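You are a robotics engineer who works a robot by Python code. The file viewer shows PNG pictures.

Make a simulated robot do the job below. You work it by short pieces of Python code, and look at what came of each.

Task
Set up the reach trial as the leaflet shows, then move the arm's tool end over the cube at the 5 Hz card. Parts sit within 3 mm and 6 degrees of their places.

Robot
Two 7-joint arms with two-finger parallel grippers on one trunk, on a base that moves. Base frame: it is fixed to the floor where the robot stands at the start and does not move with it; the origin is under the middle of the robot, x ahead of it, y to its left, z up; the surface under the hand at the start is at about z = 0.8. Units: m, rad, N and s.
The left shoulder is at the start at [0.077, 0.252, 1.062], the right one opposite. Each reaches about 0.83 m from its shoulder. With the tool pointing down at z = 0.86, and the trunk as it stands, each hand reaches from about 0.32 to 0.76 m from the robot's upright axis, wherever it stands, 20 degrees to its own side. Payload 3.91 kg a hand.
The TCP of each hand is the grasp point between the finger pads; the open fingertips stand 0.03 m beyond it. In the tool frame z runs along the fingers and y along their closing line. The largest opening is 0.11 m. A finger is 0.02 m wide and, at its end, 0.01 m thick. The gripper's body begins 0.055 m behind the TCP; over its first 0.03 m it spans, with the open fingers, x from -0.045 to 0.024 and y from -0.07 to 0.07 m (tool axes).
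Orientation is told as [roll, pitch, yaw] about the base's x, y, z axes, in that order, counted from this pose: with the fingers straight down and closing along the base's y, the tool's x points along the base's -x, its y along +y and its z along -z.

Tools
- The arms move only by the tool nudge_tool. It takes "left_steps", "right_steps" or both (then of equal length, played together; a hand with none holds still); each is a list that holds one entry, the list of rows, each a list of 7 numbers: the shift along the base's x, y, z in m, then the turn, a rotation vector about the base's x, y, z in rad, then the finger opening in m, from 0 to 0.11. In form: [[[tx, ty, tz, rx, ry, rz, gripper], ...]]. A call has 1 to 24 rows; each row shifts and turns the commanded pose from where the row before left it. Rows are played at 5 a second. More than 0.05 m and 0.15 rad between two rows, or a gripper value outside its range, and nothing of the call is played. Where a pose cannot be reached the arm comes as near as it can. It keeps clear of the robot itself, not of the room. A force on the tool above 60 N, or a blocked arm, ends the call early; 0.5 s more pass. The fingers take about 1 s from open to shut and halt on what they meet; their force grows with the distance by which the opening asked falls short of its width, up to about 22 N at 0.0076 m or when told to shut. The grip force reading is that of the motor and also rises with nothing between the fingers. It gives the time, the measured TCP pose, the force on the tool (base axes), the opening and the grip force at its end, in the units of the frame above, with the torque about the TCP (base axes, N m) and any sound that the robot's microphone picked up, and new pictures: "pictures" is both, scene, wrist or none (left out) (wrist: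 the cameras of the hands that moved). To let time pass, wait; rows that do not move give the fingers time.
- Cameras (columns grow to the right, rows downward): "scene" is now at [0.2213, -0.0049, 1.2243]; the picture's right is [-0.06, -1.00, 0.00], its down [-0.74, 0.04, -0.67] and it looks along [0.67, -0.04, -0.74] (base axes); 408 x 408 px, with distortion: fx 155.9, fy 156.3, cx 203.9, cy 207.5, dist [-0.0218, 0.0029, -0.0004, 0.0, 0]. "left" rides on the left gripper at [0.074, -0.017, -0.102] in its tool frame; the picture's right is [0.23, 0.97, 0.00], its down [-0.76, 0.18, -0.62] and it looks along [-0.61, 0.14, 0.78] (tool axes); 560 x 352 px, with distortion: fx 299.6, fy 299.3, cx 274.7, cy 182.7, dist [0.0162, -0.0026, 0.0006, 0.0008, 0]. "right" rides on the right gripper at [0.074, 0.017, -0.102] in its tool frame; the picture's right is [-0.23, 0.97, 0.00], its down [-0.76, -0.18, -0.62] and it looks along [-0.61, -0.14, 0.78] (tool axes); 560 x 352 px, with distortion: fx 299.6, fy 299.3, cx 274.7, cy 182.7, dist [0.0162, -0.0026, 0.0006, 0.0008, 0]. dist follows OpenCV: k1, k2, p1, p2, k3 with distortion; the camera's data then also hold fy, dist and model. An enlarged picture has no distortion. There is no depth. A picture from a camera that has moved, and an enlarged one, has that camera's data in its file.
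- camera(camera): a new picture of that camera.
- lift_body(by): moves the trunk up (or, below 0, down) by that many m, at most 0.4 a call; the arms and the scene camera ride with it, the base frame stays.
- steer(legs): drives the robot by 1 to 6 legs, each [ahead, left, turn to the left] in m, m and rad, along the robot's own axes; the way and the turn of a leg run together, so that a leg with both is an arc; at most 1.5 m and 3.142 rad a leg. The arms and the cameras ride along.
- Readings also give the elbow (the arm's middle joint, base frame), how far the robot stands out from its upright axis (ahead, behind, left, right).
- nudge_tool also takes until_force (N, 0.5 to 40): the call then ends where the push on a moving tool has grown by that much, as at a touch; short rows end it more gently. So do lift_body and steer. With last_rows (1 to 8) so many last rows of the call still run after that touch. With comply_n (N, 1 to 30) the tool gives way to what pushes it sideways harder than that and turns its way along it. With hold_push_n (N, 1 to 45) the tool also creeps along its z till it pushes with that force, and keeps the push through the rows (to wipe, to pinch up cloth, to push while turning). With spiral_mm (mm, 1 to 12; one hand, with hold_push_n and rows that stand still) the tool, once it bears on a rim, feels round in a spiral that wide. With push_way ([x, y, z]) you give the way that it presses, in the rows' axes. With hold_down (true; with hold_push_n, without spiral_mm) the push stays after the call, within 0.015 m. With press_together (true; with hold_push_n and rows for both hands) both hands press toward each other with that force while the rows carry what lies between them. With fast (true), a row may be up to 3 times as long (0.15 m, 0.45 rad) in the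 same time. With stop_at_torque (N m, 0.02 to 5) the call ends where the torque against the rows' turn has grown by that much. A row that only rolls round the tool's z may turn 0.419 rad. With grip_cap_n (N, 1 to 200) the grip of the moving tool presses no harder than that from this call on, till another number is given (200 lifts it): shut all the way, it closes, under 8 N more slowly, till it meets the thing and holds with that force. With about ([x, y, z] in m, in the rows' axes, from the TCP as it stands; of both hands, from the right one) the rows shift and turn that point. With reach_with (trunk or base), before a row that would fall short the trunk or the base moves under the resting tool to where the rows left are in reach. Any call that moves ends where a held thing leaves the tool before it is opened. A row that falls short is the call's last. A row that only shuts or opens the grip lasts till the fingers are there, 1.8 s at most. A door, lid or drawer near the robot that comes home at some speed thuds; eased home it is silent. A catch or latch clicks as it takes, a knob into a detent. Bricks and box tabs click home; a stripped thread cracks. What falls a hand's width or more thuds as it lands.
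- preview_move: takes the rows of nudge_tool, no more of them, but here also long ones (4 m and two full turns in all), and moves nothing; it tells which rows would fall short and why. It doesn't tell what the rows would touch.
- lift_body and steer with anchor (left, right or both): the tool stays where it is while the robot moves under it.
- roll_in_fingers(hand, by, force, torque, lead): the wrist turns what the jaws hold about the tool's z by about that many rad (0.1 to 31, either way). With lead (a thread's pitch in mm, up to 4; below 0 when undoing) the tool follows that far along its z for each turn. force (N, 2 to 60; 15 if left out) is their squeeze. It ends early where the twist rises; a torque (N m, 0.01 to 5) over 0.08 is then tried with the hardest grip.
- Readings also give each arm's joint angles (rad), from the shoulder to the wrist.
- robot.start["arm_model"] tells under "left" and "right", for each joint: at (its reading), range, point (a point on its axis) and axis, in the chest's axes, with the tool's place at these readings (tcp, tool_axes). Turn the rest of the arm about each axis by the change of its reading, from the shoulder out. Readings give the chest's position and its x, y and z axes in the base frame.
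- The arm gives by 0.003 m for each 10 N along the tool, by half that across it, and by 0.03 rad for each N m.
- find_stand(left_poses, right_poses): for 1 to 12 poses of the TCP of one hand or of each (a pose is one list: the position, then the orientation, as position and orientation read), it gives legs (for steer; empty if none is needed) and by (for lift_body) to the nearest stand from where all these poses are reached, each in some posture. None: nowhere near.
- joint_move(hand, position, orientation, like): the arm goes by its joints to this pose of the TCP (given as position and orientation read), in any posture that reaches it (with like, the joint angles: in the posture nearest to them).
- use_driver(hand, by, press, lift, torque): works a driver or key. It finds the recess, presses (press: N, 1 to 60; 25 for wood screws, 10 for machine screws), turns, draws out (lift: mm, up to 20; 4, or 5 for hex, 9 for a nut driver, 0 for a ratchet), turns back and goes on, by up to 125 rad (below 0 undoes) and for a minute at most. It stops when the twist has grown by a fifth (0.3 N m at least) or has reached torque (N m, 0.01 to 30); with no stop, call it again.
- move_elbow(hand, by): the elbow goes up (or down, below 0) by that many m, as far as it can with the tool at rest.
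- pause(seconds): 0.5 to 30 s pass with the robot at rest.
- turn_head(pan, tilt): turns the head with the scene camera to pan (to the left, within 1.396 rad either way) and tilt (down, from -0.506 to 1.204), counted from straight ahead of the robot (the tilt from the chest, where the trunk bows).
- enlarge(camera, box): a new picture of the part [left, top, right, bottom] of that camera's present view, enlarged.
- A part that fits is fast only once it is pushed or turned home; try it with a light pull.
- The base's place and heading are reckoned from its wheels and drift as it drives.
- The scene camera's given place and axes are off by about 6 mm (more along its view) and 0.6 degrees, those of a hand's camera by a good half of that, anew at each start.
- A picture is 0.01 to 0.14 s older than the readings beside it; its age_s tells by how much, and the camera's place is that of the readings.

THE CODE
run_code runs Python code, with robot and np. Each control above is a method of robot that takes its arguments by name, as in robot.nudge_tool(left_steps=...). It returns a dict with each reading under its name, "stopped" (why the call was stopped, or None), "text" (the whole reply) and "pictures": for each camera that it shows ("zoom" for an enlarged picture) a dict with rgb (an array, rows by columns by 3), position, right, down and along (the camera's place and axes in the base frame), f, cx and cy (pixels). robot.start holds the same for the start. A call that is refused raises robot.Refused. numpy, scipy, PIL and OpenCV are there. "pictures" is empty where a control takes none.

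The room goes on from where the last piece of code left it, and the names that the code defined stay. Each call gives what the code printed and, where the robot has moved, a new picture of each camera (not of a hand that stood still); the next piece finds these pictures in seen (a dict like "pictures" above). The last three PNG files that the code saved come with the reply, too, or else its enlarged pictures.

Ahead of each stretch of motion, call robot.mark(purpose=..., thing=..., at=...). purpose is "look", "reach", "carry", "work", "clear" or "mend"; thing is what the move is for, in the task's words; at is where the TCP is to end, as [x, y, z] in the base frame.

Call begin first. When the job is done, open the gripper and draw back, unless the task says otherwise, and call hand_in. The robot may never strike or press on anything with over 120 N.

Request:
begin()

```text
The code runs in /workdir/runs/start0.
time: 0.0
left_position: [0.3361, 0.1427, 1.0525]
left_orientation: [-0.002, 0.0, 0.0]
left_wrist_force: [-0.7, 0.2, -0.4]
left_wrist_torque: [-0.01, -0.02, 0.0]
left_grip_width: 0.1101
left_grip_force: 0.2
left_joint angles: [2.395, 0.663, -1.194, 2.234, 2.082, -1.845, 1.684]
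left_elbow: [0.3416, 0.4342, 1.1447]
right_position: [0.3792, -0.2067, 1.0961]
right_orientation: [0.001, -0.001, 0.001]
right_wrist_force: [-0.7, -0.5, -0.2]
right_wrist_torque: [0.02, -0.02, 0.04]
right_grip_width: 0.1101
right_grip_force: 0.1
right_joint angles: [2.405, 0.798, -1.127, 2.068, -1.059, 2.011, -1.71]
right_elbow: [0.3167, -0.4686, 1.1404]
trunk travel left (down, up): [-0.325, 0.189]
robot x, y, heading: [0.0042, -0.0039, 0.001]
stands out: [0.428, 0.311, 0.508, 0.545]
chest position: [0.0613, -0.0004, 1.0713]
chest axes: [[0.8457, 0.0, -0.5337], [0.0, 1.0, 0.0], [0.5337, 0.0, 0.8457]]
head pan, tilt: [-0.059, 0.838]
at 0 s; pictures: scene, right, left
```

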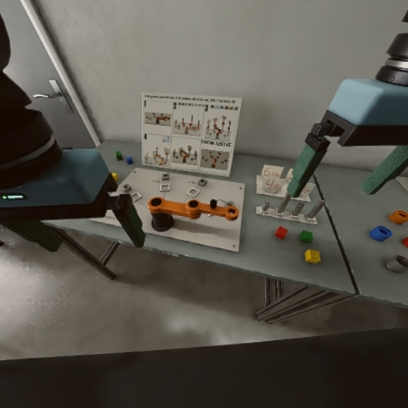

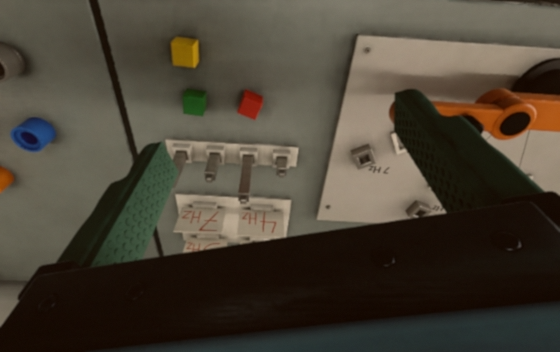

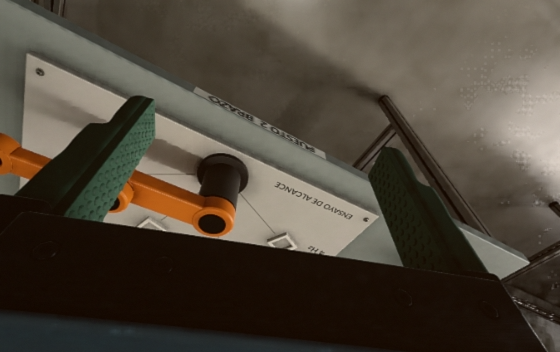

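```python
from PIL import Image
def sv(p,name,scale=1):
    im=Image.fromarray(np.asarray(p['rgb']).astype(np.uint8))
    if scale!=1: im=im.resize((int(im.width*scale),int(im.height*scale)),Image.LANCZOS)
    im.save(name)
r=robot.enlarge(camera='scene',box=[135,85,245,180]); z=r['pictures']['zoom']; print(z['rgb'].shape, {k:v for k,v in z.items() if k!='rgb'}); sv(z,'a.png',2)
r=robot.enlarge(camera='scene',box=[85,150,255,265]); z=r['pictures']['zoom']; print(z['rgb'].shape); sv(z,'b.png',2)
r=robot.enlarge(camera='scene',box=[240,155,340,275]); z=r['pictures']['zoom']; print(z['rgb'].shape); sv(z,'c.png',2)
print(robot.start.keys())
print(robot.start['arm_model'])
```

```text
(408, 408, 3) {'position': array([ 0.2213, -0.0049,  1.2243]), 'right': array([-0.0592, -0.9982,  0.    ]), 'down': array([-0.7417,  0.044 , -0.6693]), 'along': array([ 0.6681, -0.0396, -0.743 ]), 'f': 569.4, 'cx': 255.6, 'cy': 480.7, 'age_s': 0.03}
(408, 408, 3)
(408, 408, 3)
dict_keys(['stopped', 'text', 'time', 'left_position', 'left_orientation', 'left_wrist_force', 'left_wrist_torque', 'left_grip_width', 'left_grip_force', 'left_joint angles', 'left_elbow', 'right_position', 'right_orientation', 'right_wrist_force', 'right_wrist_torque', 'right_grip_width', 'right_grip_force', 'right_joint angles', 'right_elbow', 'trunk travel left (down, up)', 'robot x, y, heading', 'stands out', 'chest position', 'chest axes', 'head pan, tilt', 'pictures', 'arm_model'])
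{'left': {'at': [2.39512, 0.66323, -1.19311, 2.23472, 2.08235, -1.84464, 1.68389], 'range': [[-1.15192, 2.96706], [-0.40143, 2.56563], [-2.56563, 2.56563], [0.03491, 2.51327], [-2.86234, 2.86234], [-2.00713, 2.00713], [-3.00197, 3.00197]], 'point': [[0.02, 0.182, 0.0], [0.02, 0.252, 0.0], [0.0734, 0.3135, 0.0577], [0.2016, 0.4349, 0.2126], [0.1932, 0.3419, 0.2556], [0.1437, 0.1422, 0.2914], [0.173, 0.1421, 0.2449]], 'axis': [[0.0, -1.0, 0.0], [-0.7341, 0.0, 0.6791], [-0.5351, -0.6157, -0.5784], [0.8365, -0.2906, -0.4645], [0.2369, 0.9562, -0.1717], [-0.8404, 0.1129, -0.5301], [-0.5334, 0.0012, 0.8458]], 'slides': [False, False, False, False, False, False, False], 'tcp': [0.245, 0.142, 0.1307], 'tool_axes': [[-0.8458, 0.0001, -0.5334], [0.0007, 1.0, -0.0009], [0.5334, -0.0012, -0.8458]]}, 'right': {'at': [2.40419, 0.79762, -1.12766, 2.06909, -1.05872, 2.00992, -1.70972], 'range': [[-1.15192, 2.96706], [-0.40143, 2.56563], [-2.56563, 2.56563], [0.03491, 2.51327], [-2.86234, 2.86234], [-2.00713, 2.00713], [-3.00197, 3.00197]], 'point': [[0.02, -0.182, 0.0], [0.02, -0.252, 0.0], [0.0669, -0.3235, 0.0516], [0.1798, -0.4713, 0.1951], [0.1819, -0.393, 0.2616], [0.1566, -0.2057, 0.3507], [0.186, -0.2057, 0.3042]], 'axis': [[0.0, -1.0, 0.0], [0.7402, 0.0, -0.6723], [0.4696, -0.7157, 0.517], [-0.8751, -0.2994, 0.3803], [-0.1213, 0.8963, 0.4266], [-0.8373, 0.1385, -0.529], [0.5342, 0.0003, -0.8454]], 'slides': [False, False, False, False, False, False, False], 'tcp': [0.2581, -0.2057, 0.1901], 'tool_axes': [[-0.8454, 0.0001, -0.5342], [-0.0001, 1.0, 0.0003], [0.5342, 0.0003, -0.8454]]}}
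at 0 s; pictures: a.png, b.png, c.png
```

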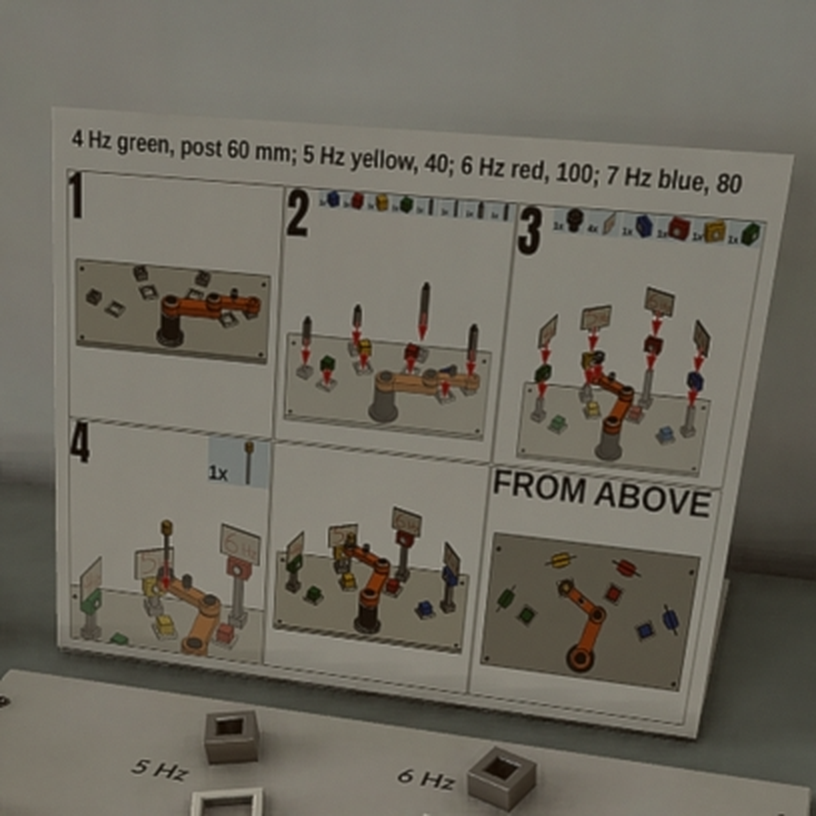

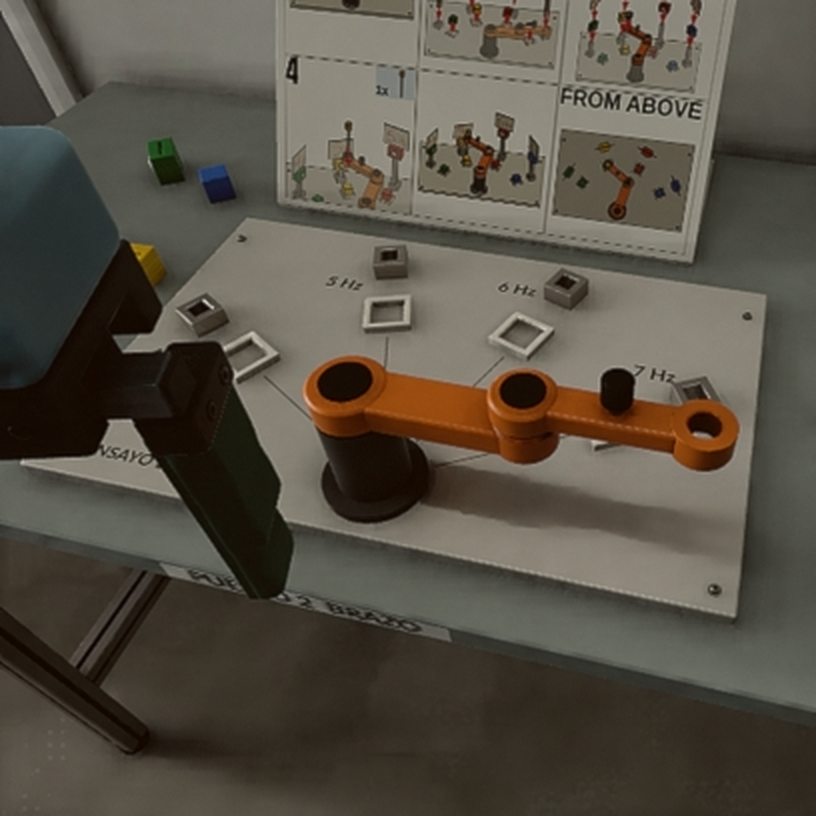

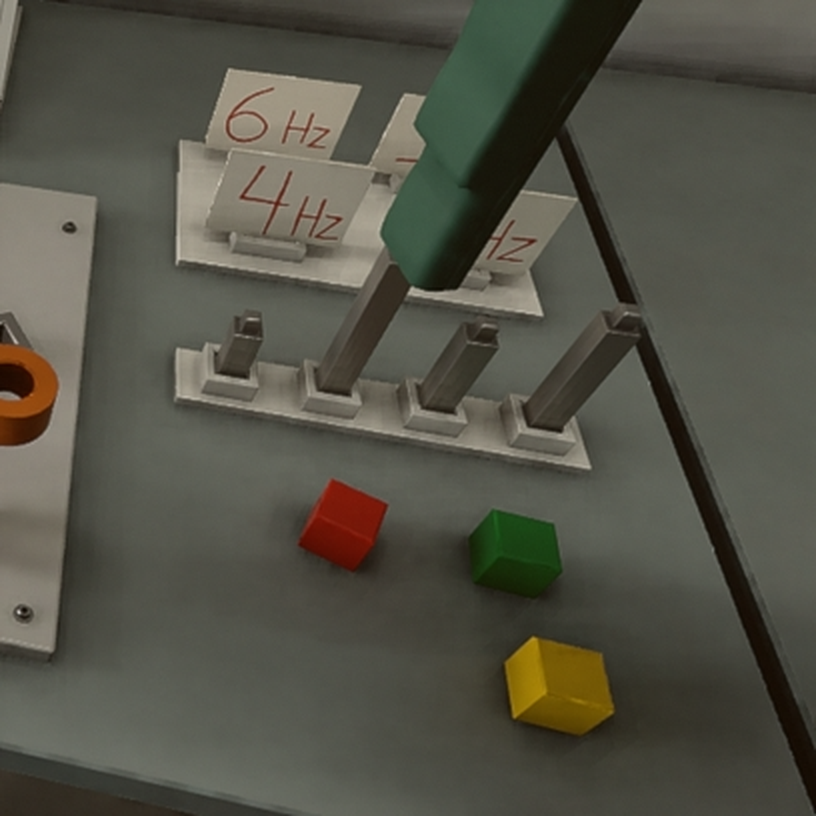

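```python
def zoom(cam,box,name,scale=2):
    r=robot.enlarge(camera=cam,box=box); z=r['pictures']['zoom']; sv(z,name,scale); return z
zoom('scene',[170,98,208,140],'a.png',2.5)
zoom('scene',[200,100,242,145],'b.png',2.5)
zoom('scene',[140,130,180,172],'c.png',2.5)
```

```text
at 0 s; pictures: a.png, b.png, c.png
```

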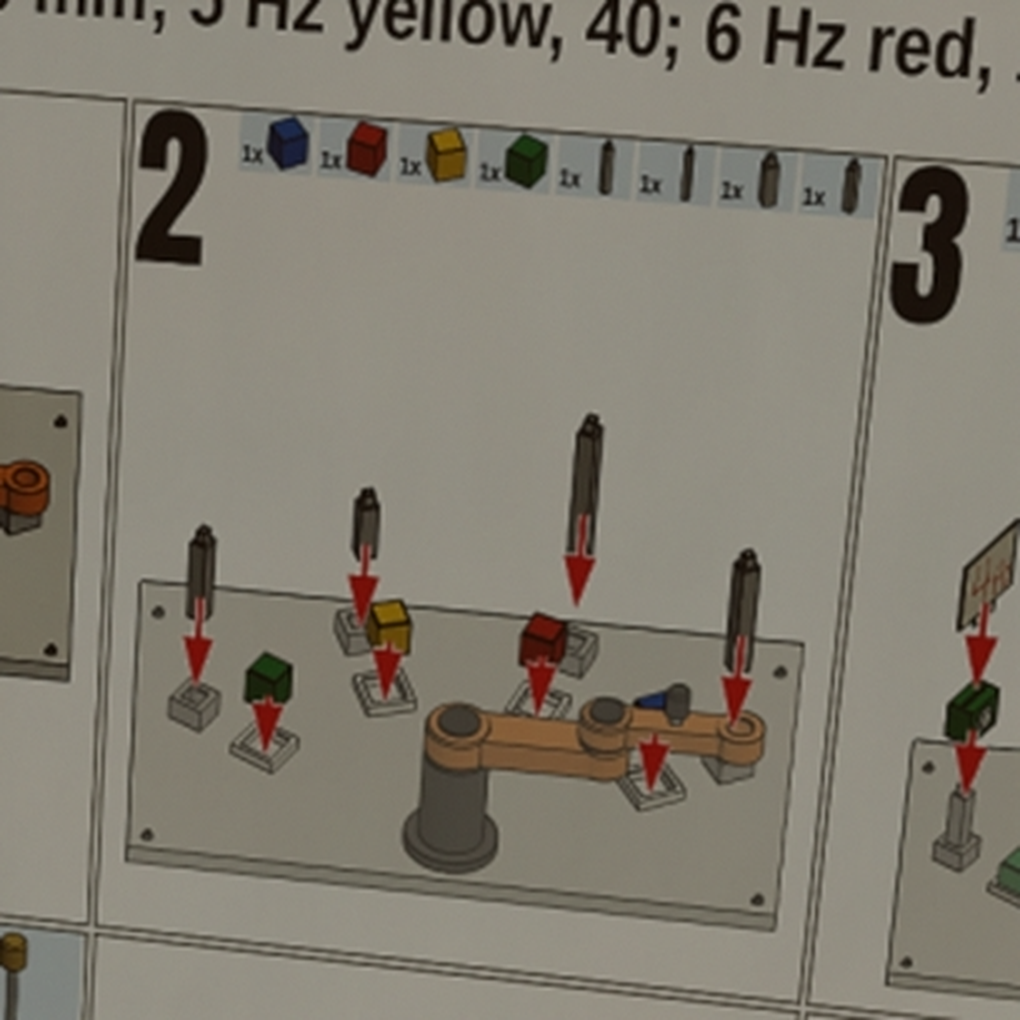

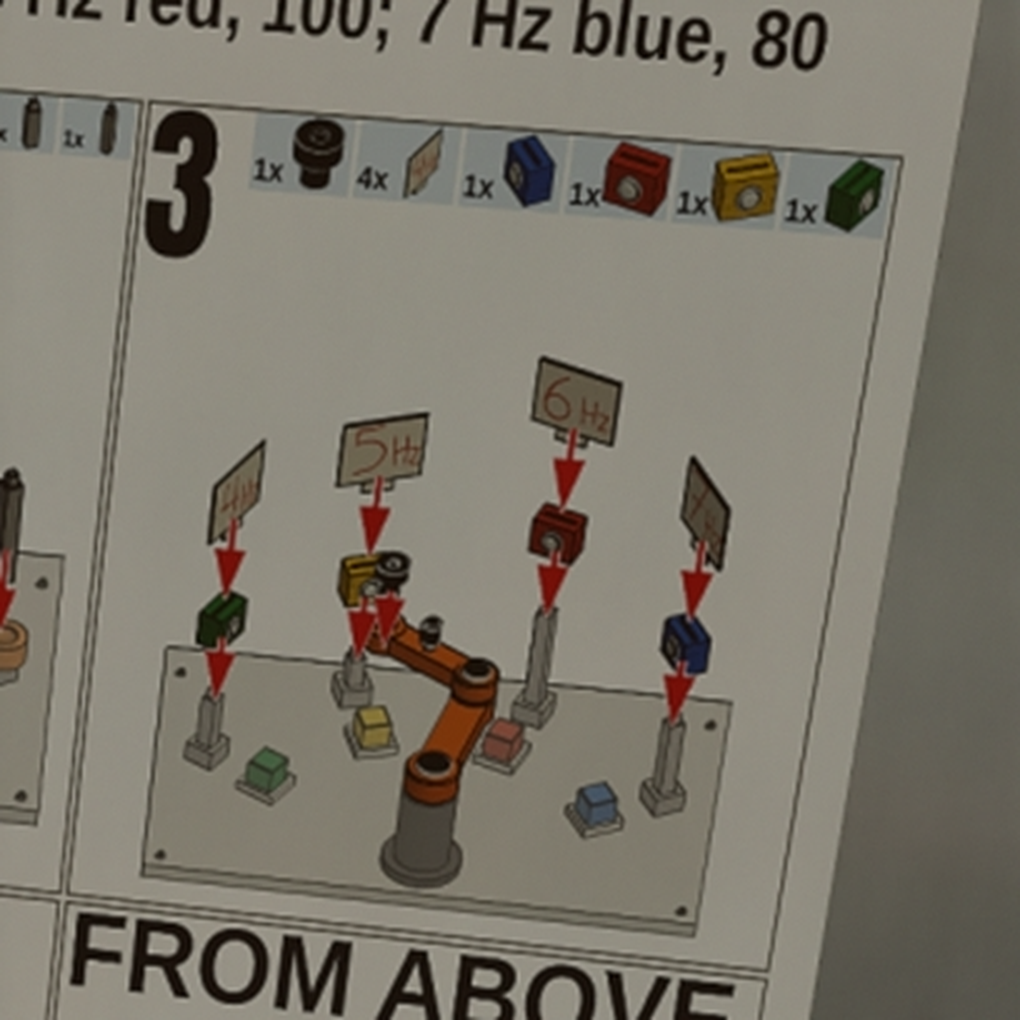

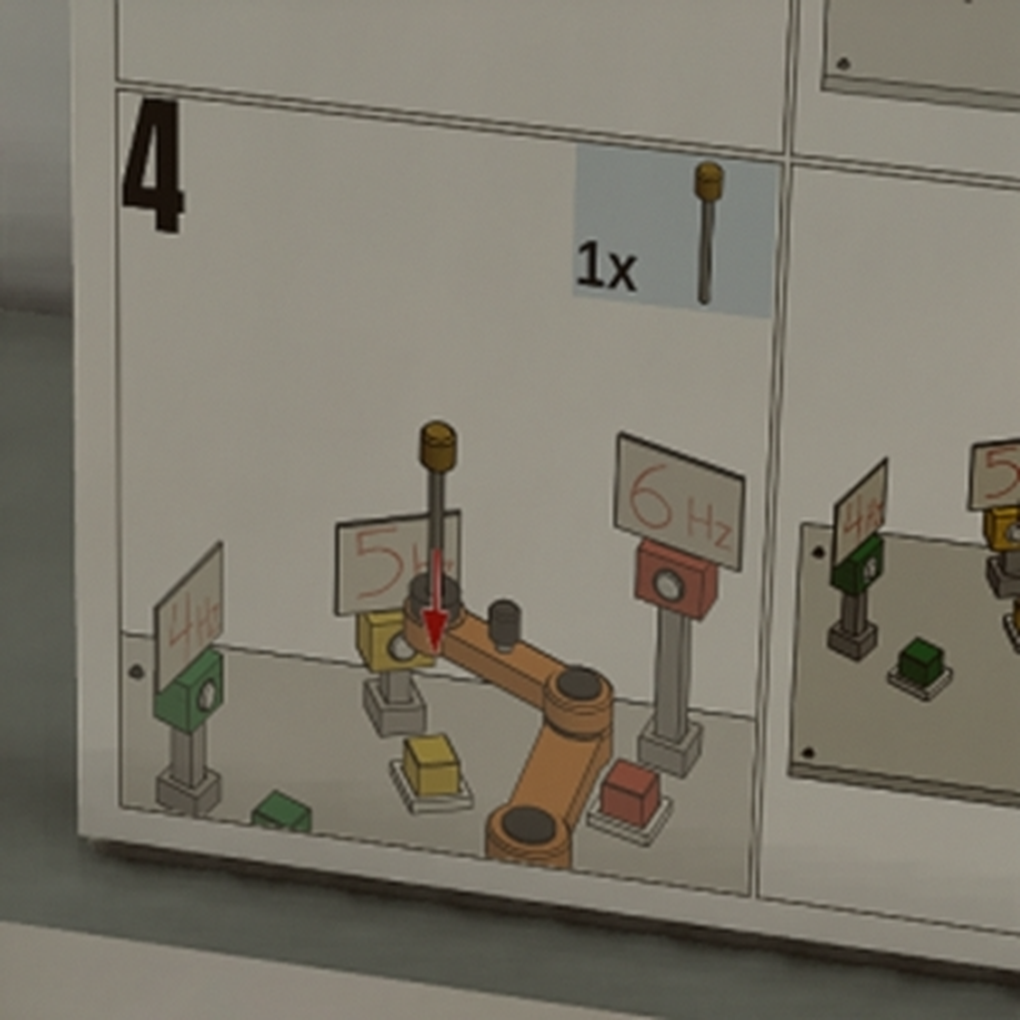

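```python
zoom('scene',[168,135,206,173],'a.png',2.5)
zoom('scene',[196,138,236,178],'b.png',2.5)
zoom('scene',[140,95,178,133],'c.png',2.5)
```

```text
at 0 s; pictures: a.png, b.png, c.png
```

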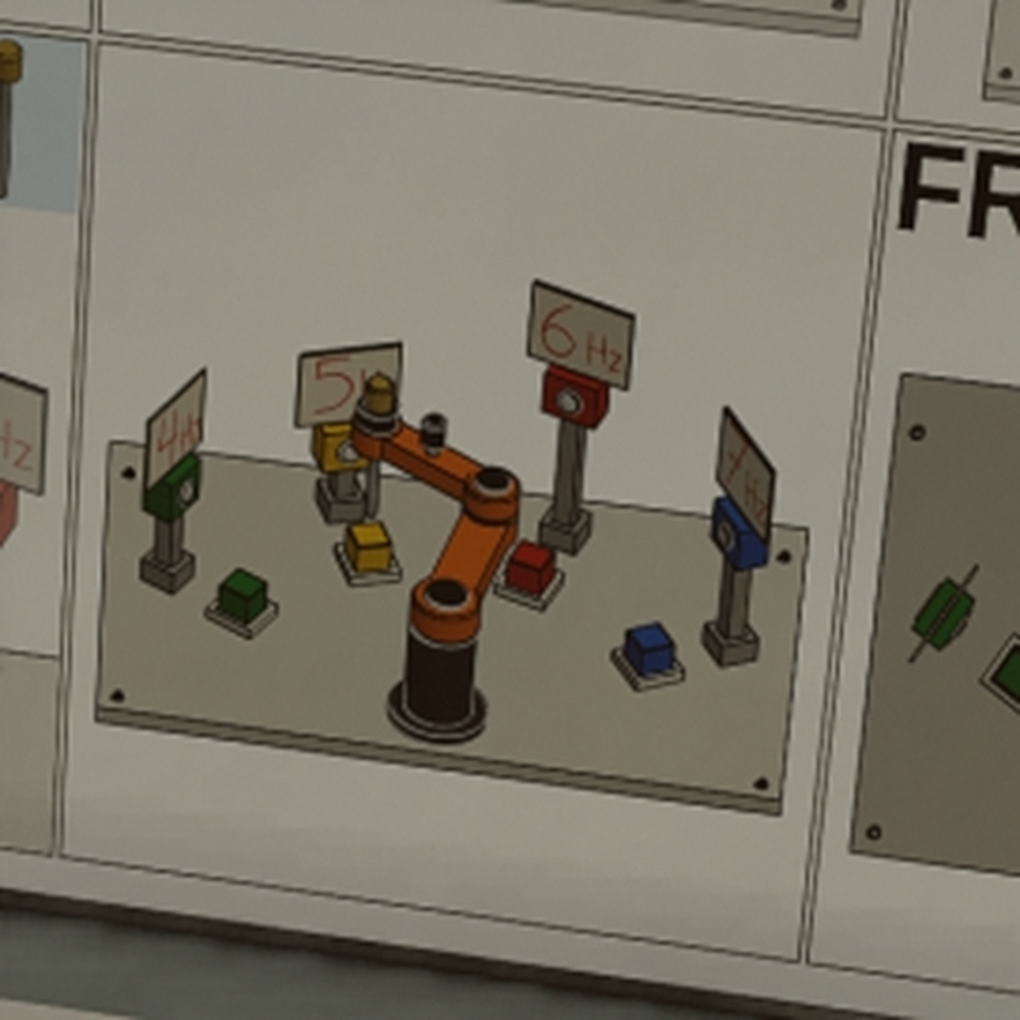

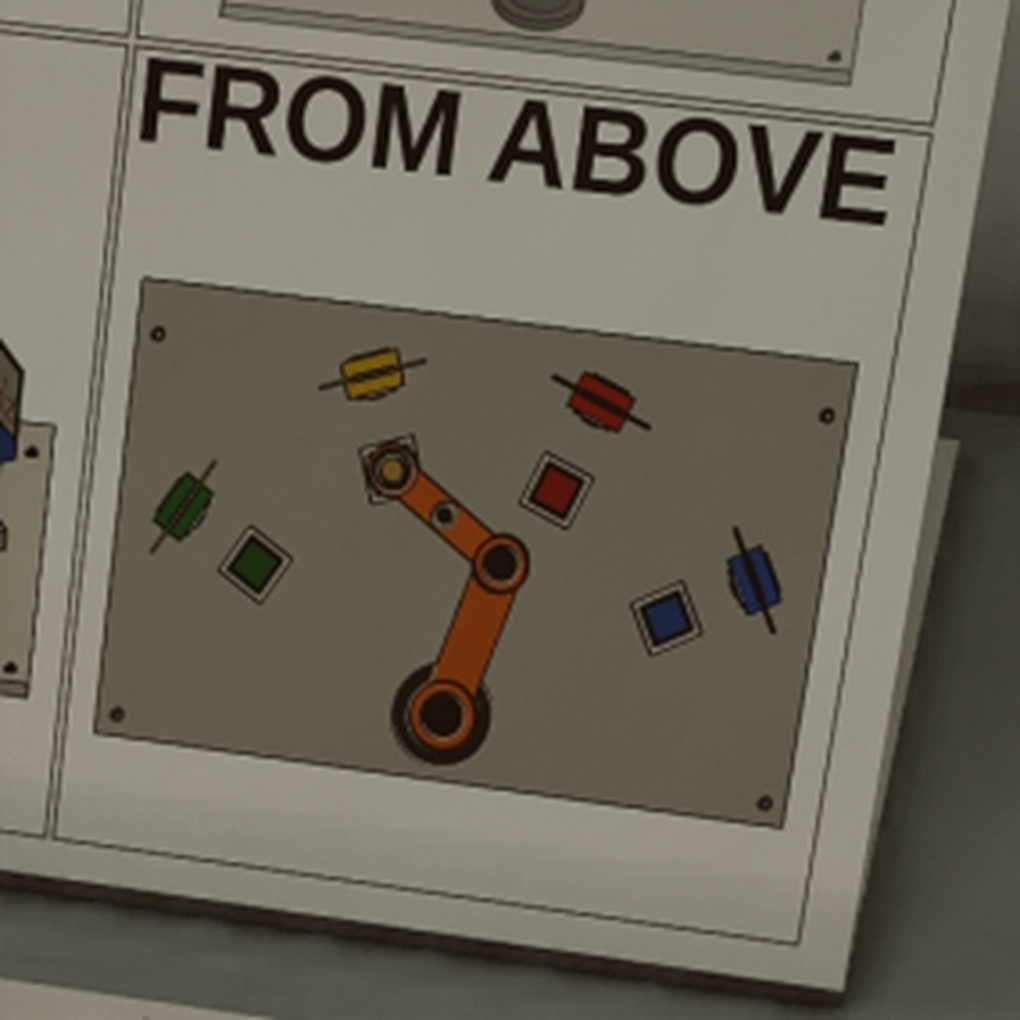

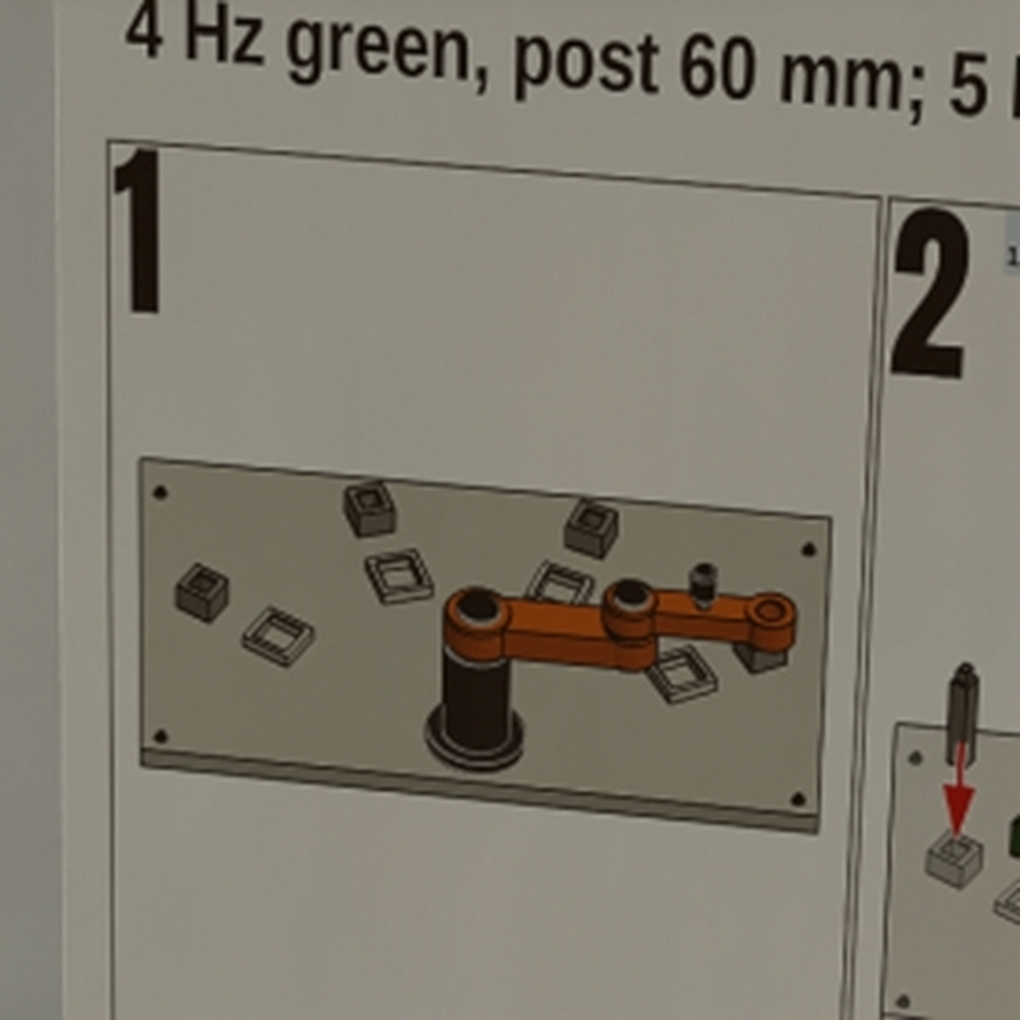

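```python
zoom('scene',[80,130,160,210],'a.png',2.5)
zoom('scene',[308,170,408,290],'b.png',2.5)
sv(robot.camera(camera='scene')['pictures']['scene'],'c.png',2.5)
```

```text
at 0 s; pictures: a.png, b.png, c.png
```

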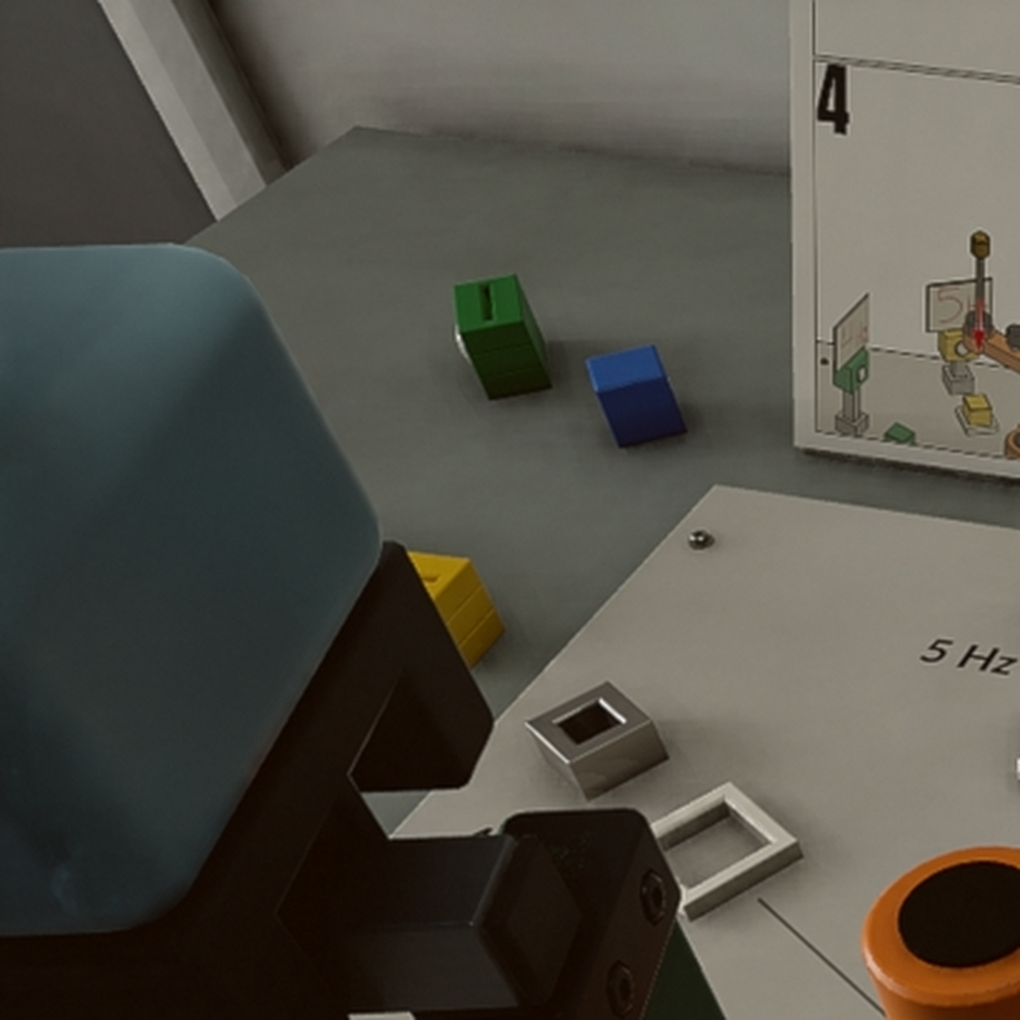

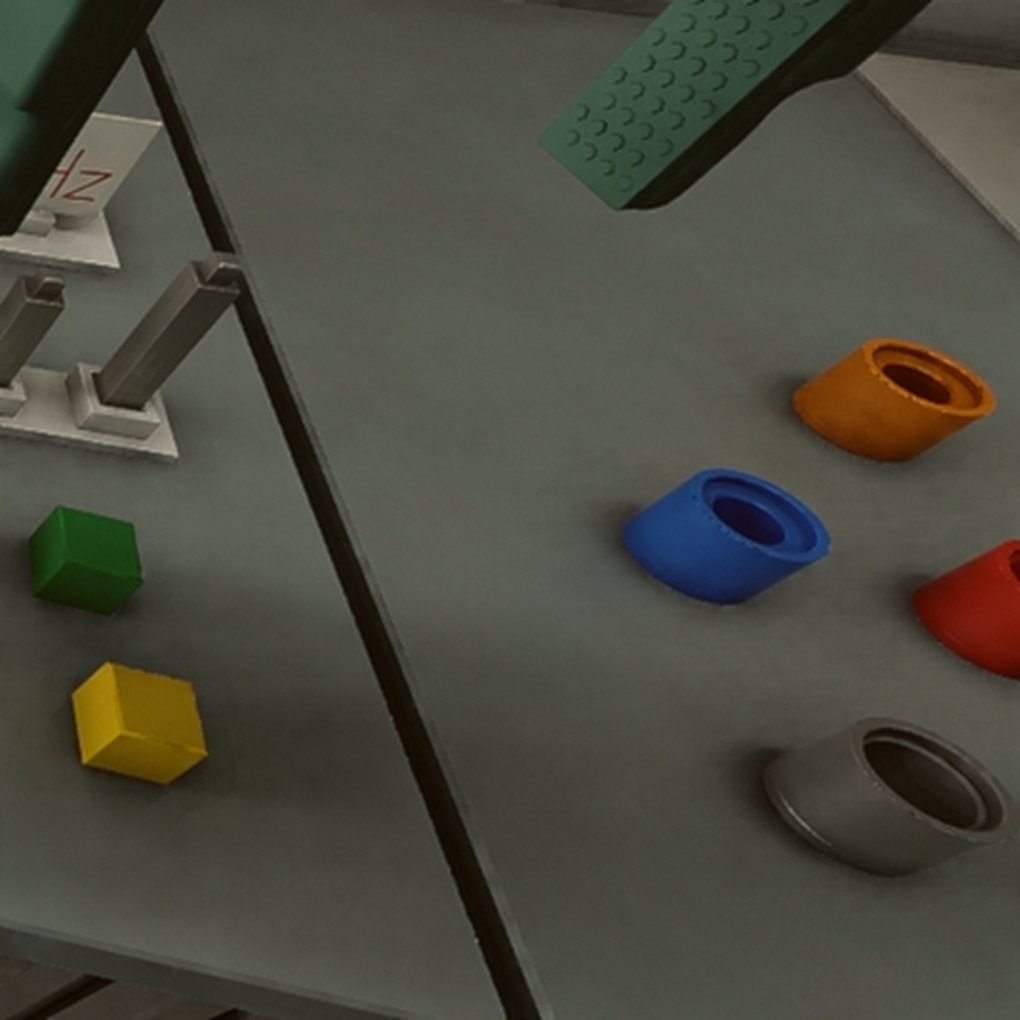

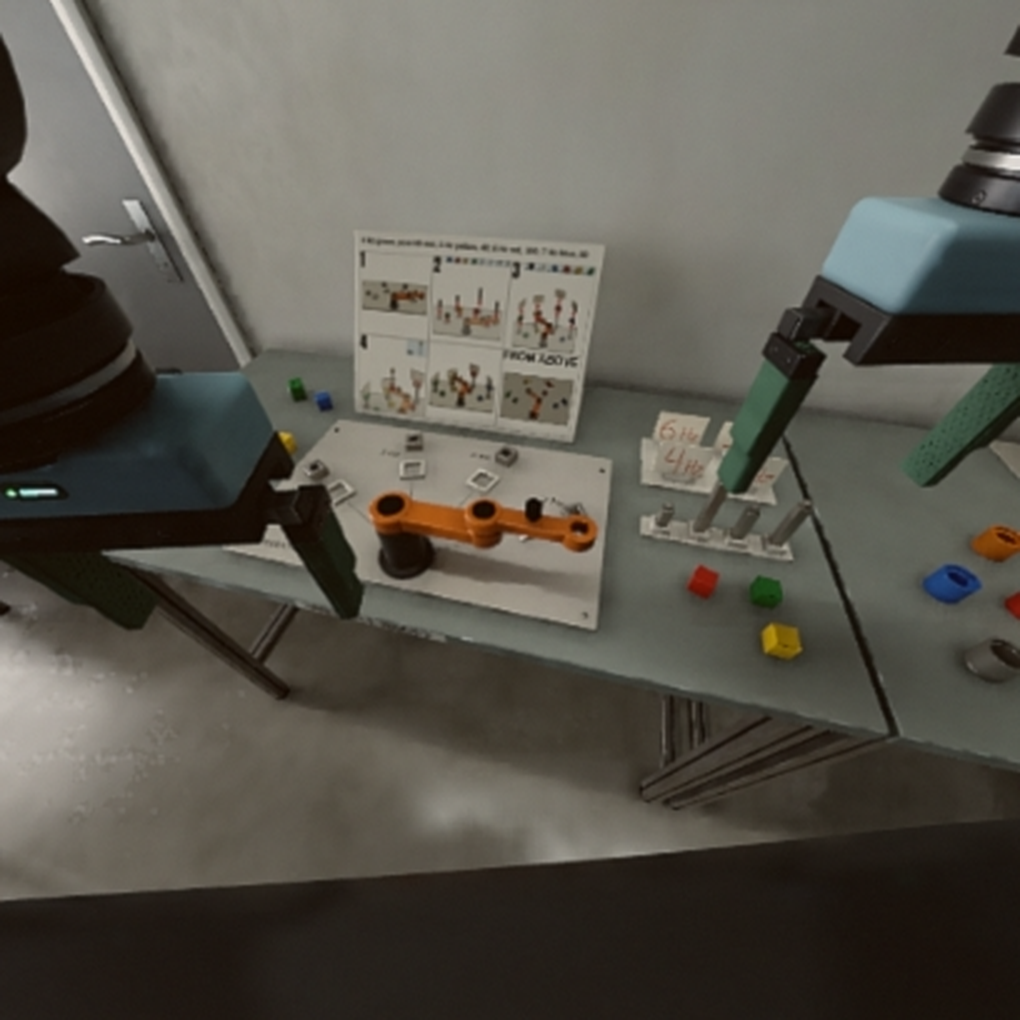

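```python
import cv2
from scipy.spatial.transform import Rotation as Rot
for c in ['scene','left','right']:
    p=robot.camera(camera=c)['pictures'][c]
    print(c,{k:v for k,v in p.items() if k!='rgb'})
    if c!='scene': sv(p,c+'.png',2)
import os; print(os.listdir('.'))
```

```text
scene {'position': array([ 0.2213, -0.0049,  1.2243]), 'right': array([-0.0592, -0.9982,  0.    ]), 'down': array([-0.7417,  0.044 , -0.6693]), 'along': array([ 0.6681, -0.0396, -0.743 ]), 'f': 155.9, 'cx': 203.9, 'cy': 207.5, 'fy': 156.3, 'dist': array([-0.0218,  0.0029, -0.0004,  0.    ,  0.    ]), 'model': 'radial', 'age_s': 0.03}
left {'position': array([0.2643, 0.1254, 1.1545]), 'right': array([-2.279e-01,  9.737e-01, -5.000e-04]), 'down': array([0.7612, 0.1786, 0.6235]), 'along': array([ 0.6071,  0.1417, -0.7819]), 'f': 299.6, 'cx': 274.7, 'cy': 182.7, 'fy': 299.3, 'dist': array([ 0.0162, -0.0026,  0.0006,  0.0008,  0.    ]), 'model': 'radial', 'age_s': 0.028}
right {'position': array([ 0.3054, -0.189 ,  1.1969]), 'right': array([2.271e-01, 9.738e-01, 5.000e-04]), 'down': array([ 0.7607, -0.1777,  0.6242]), 'along': array([ 0.6081, -0.1414, -0.7812]), 'f': 299.6, 'cx': 274.7, 'cy': 182.7, 'fy': 299.3, 'dist': array([ 0.0162, -0.0026,  0.0006,  0.0008,  0.    ]), 'model': 'radial', 'age_s': 0.045}
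['now.json', '.link', '.new', 'a.png', '.mark', 'c.png', '.shown', 'printed.txt', 'left.png', 'pics', 'b.png', 'right.png']
at 0 s; pictures: left.png, right.png
```

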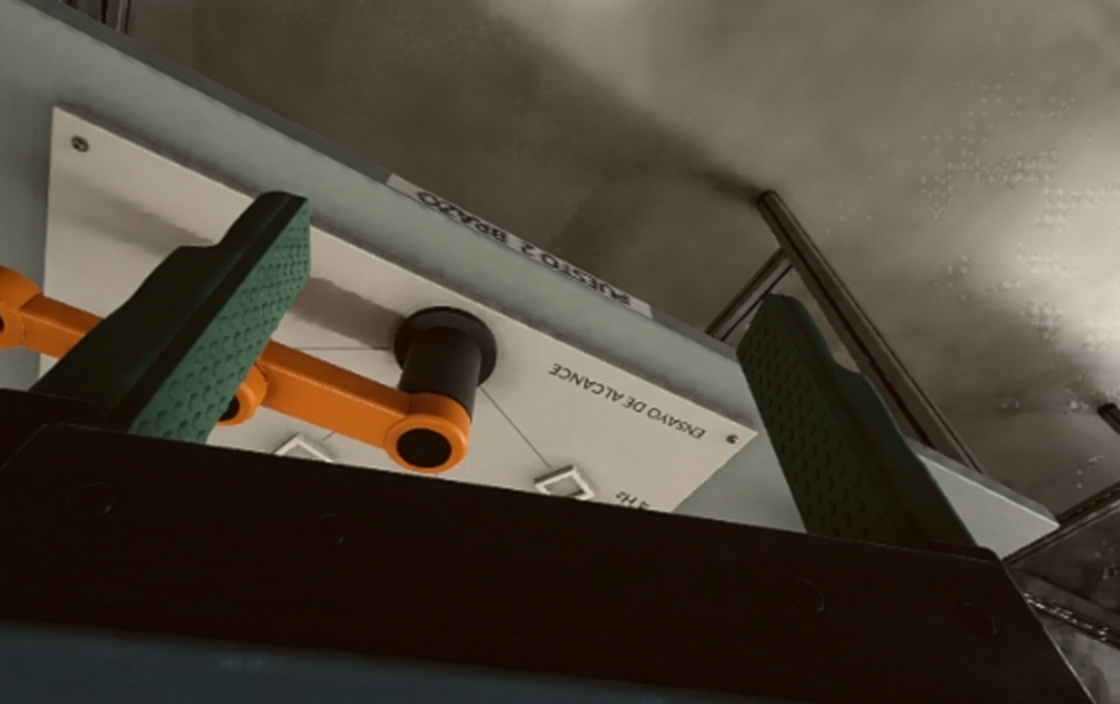

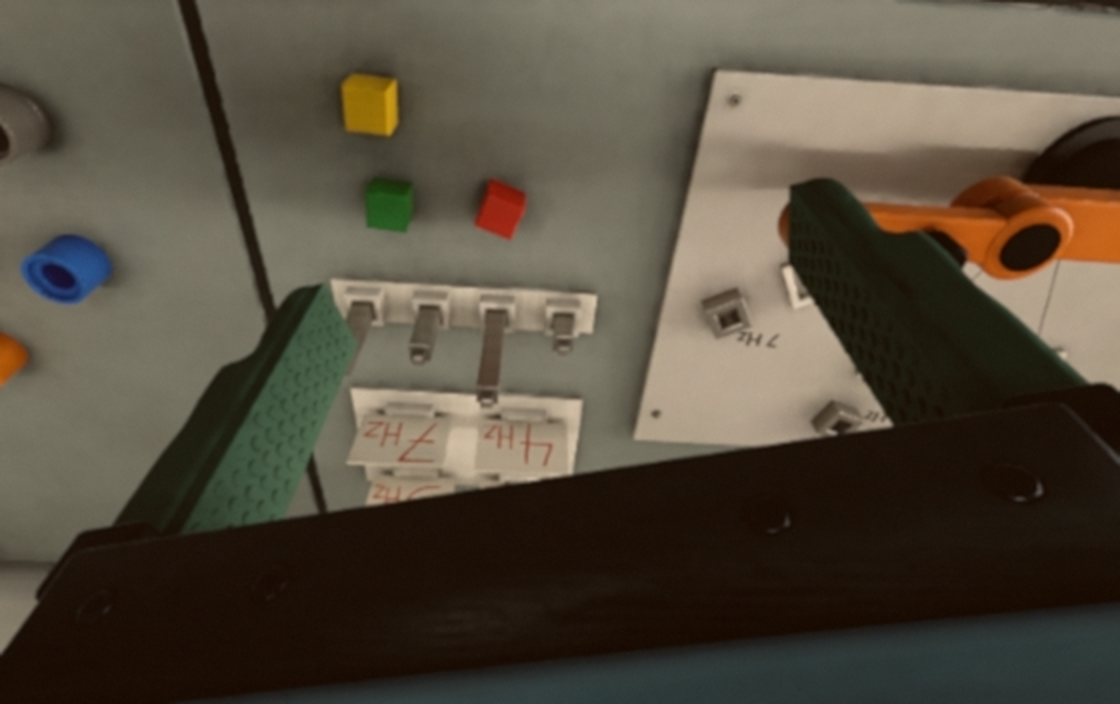

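```python
from PIL import ImageDraw
def ray(p,u,v):
    f=p['f']; fy=p.get('fy',f)
    if 'dist' in p and p['dist'] is not None:
        K=np.array([[f,0,p['cx']],[0,fy,p['cy']],[0,0,1.]])
        x,y=cv2.undistortPoints(np.array([[[u,v]]],float),K,np.array(p['dist'],float))[0,0]
    else: x=(u-p['cx'])/f; y=(v-p['cy'])/fy
    d=np.array(p['along'])+x*np.array(p['right'])+y*np.array(p['down'])
    return np.array(p['position'],float), d/np.linalg.norm(d)
def proj(p,X):
    X=np.asarray(X,float); d=X-np.array(p['position'])
    z=d@np.array(p['along']); x=d@np.array(p['right'])/z; y=d@np.array(p['down'])/z
    if 'dist' in p and p['dist'] is not None:
        k1,k2,p1,p2,k3=p['dist']; r2=x*x+y*y; s=1+k1*r2+k2*r2*r2+k3*r2**3
        x,y=x*s+2*p1*x*y+p2*(r2+2*x*x), y*s+p1*(r2+2*y*y)+2*p2*x*y
    return np.stack([p['f']*x+p['cx'], p.get('fy',p['f'])*y+p['cy']],-1)
def onz(p,u,v,z):
    o,d=ray(p,u,v); return o+d*(z-o[2])/d[2]
def tri(*rs):
    A=np.zeros((3,3));b=np.zeros(3)
    for o,d in rs:
        M=np.eye(3)-np.outer(d,d);A+=M;b+=M@o
    X=np.linalg.solve(A,b)
    return X,[float(np.linalg.norm(np.cross(X-o,d))) for o,d in rs]
def scaled(p,s):
    q=dict(p); im=Image.fromarray(np.asarray(p['rgb']).astype(np.uint8))
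    im=im.resize((int(round(im.width*s)),int(round(im.height*s))),Image.BICUBIC)
    q['rgb']=np.asarray(im); q['f']=p['f']*s
    if 'fy' in p:q['fy']=p['fy']*s
    q['cx']=(p['cx']+.5)*s-.5; q['cy']=(p['cy']+.5)*s-.5
    return q
def Z(cam,box,name=None,s=2):
    z=scaled(robot.enlarge(camera=cam,box=[int(round(b)) for b in box])['pictures']['zoom'],s)
    if name: sv(z,name)
    return z
np.set_printoptions(precision=4,suppress=True)
S0=robot.camera(camera='scene')['pictures']['scene'];L0=robot.camera(camera='left')['pictures']['left'];R0=robot.camera(camera='right')['pictures']['right']
zs=Z('scene',[190,175,260,260],'a.png',2.5)
zr=Z('right',[300,20,470,230],'b.png',2)
zl=Z('left',[10,30,130,130],'c.png',2)
for z in (zs,zr,zl): print(z['rgb'].shape,z['f'],z['cx'],z['cy'])
```

```text
(1020, 1020, 3) 1865.0 256.5 389.75
(700, 1120, 3) 1000.6 194.9 542.1
(700, 1120, 3) 2104.4 1987.7 1068.3
at 0 s; pictures: a.png, b.png, c.png
```

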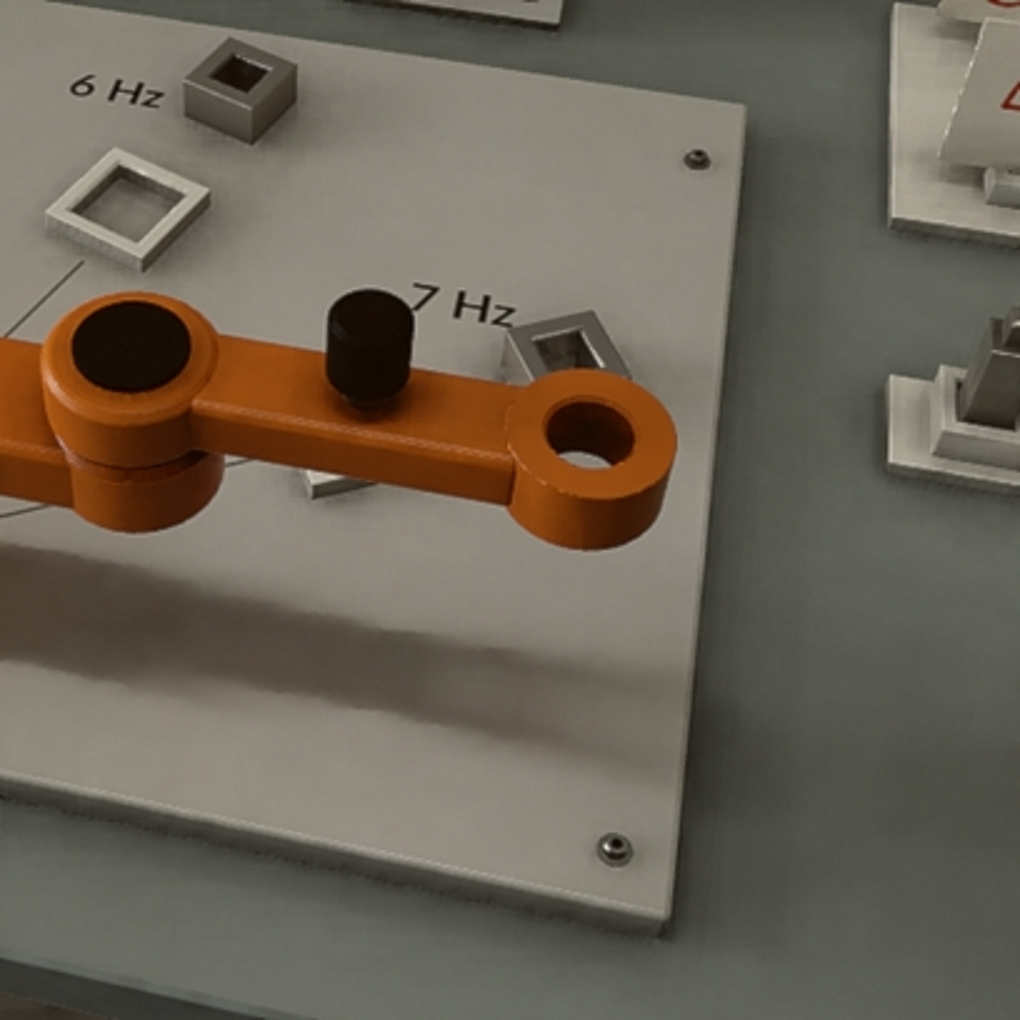

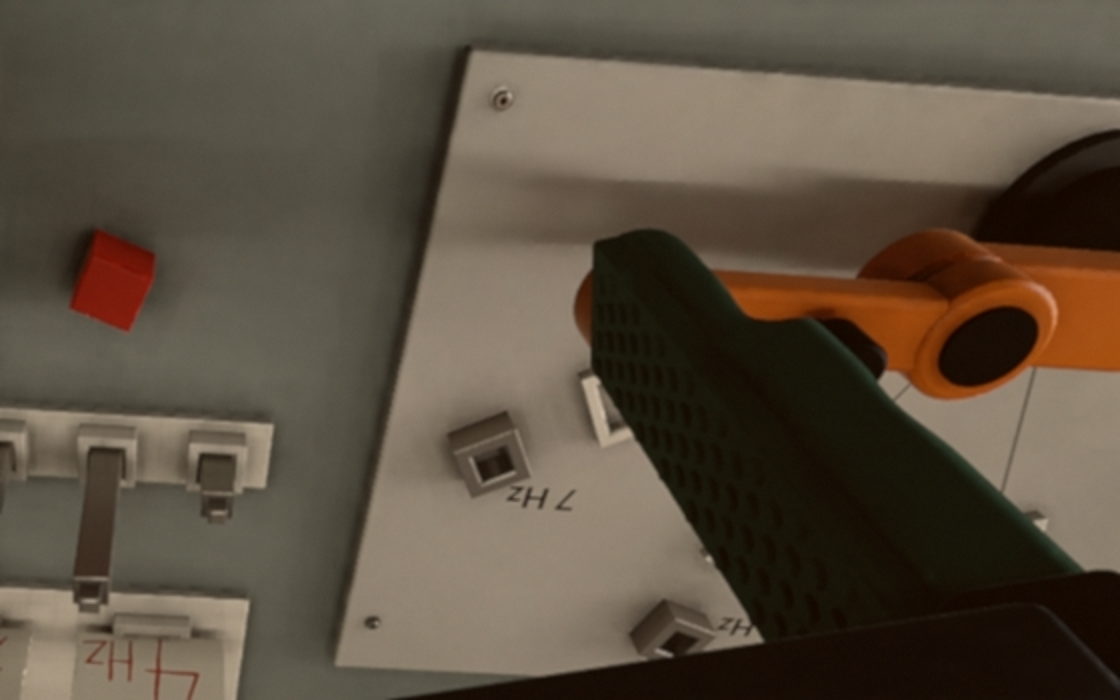

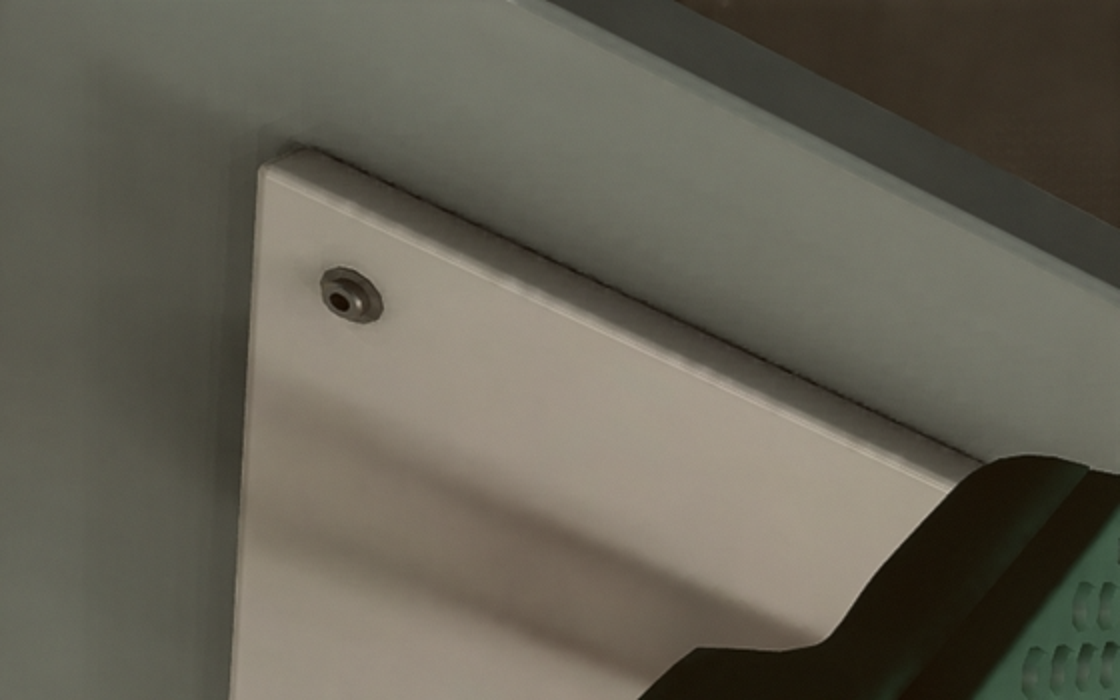

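```python
print('near right corner',tri(ray(zs,670,919),ray(zr,471,50),ray(zl,261,168)))
print(' hands only',tri(ray(zr,471,50),ray(zl,261,168)))
print('screw',tri(ray(zs,617,845),ray(zr,503,99),ray(zl,341,301)))
print('far right corner',tri(ray(zs,746,104),ray(zr,336,665)))
print('far screw',tri(ray(zs,698,156),ray(zr,373,623)))
print('elbow top',tri(ray(zs,131,346),ray(zr,988,346)))
for z in (0.80,0.81):
  print(z,onz(zs,670,919,z),onz(zr,471,50,z),onz(zl,261,168,z))
```

```text
near right corner (array([ 0.4137, -0.1129,  0.8154]), [0.002247118593047065, 0.004180565848696404, 0.002354849313309168])
 hands only (array([ 0.413 , -0.1127,  0.8142]), [0.003179499759540135, 0.003179499759540226])
screw (array([ 0.4314, -0.1034,  0.819 ]), [0.0023089986834966187, 0.003937086864050808, 0.0019790521666460522])
far right corner (array([ 0.7088, -0.2025,  0.8132]), [0.00280169968190416, 0.002801699681904124])
far screw (array([ 0.6795, -0.179 ,  0.8161]), [0.003023317630756769, 0.0030233176307566494])
elbow top (array([0.4928, 0.0051, 0.9353]), [0.001905048681699515, 0.0019050486816996229])
0.8 [ 0.4235 -0.1179  0.8   ] [ 0.4136 -0.1107  0.8   ] [ 0.4227 -0.1227  0.8   ]
0.81 [ 0.4187 -0.1152  0.81  ] [ 0.4109 -0.1127  0.81  ] [ 0.4183 -0.1157  0.81  ]
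at 0 s; pictures: none, as the robot has not moved
```

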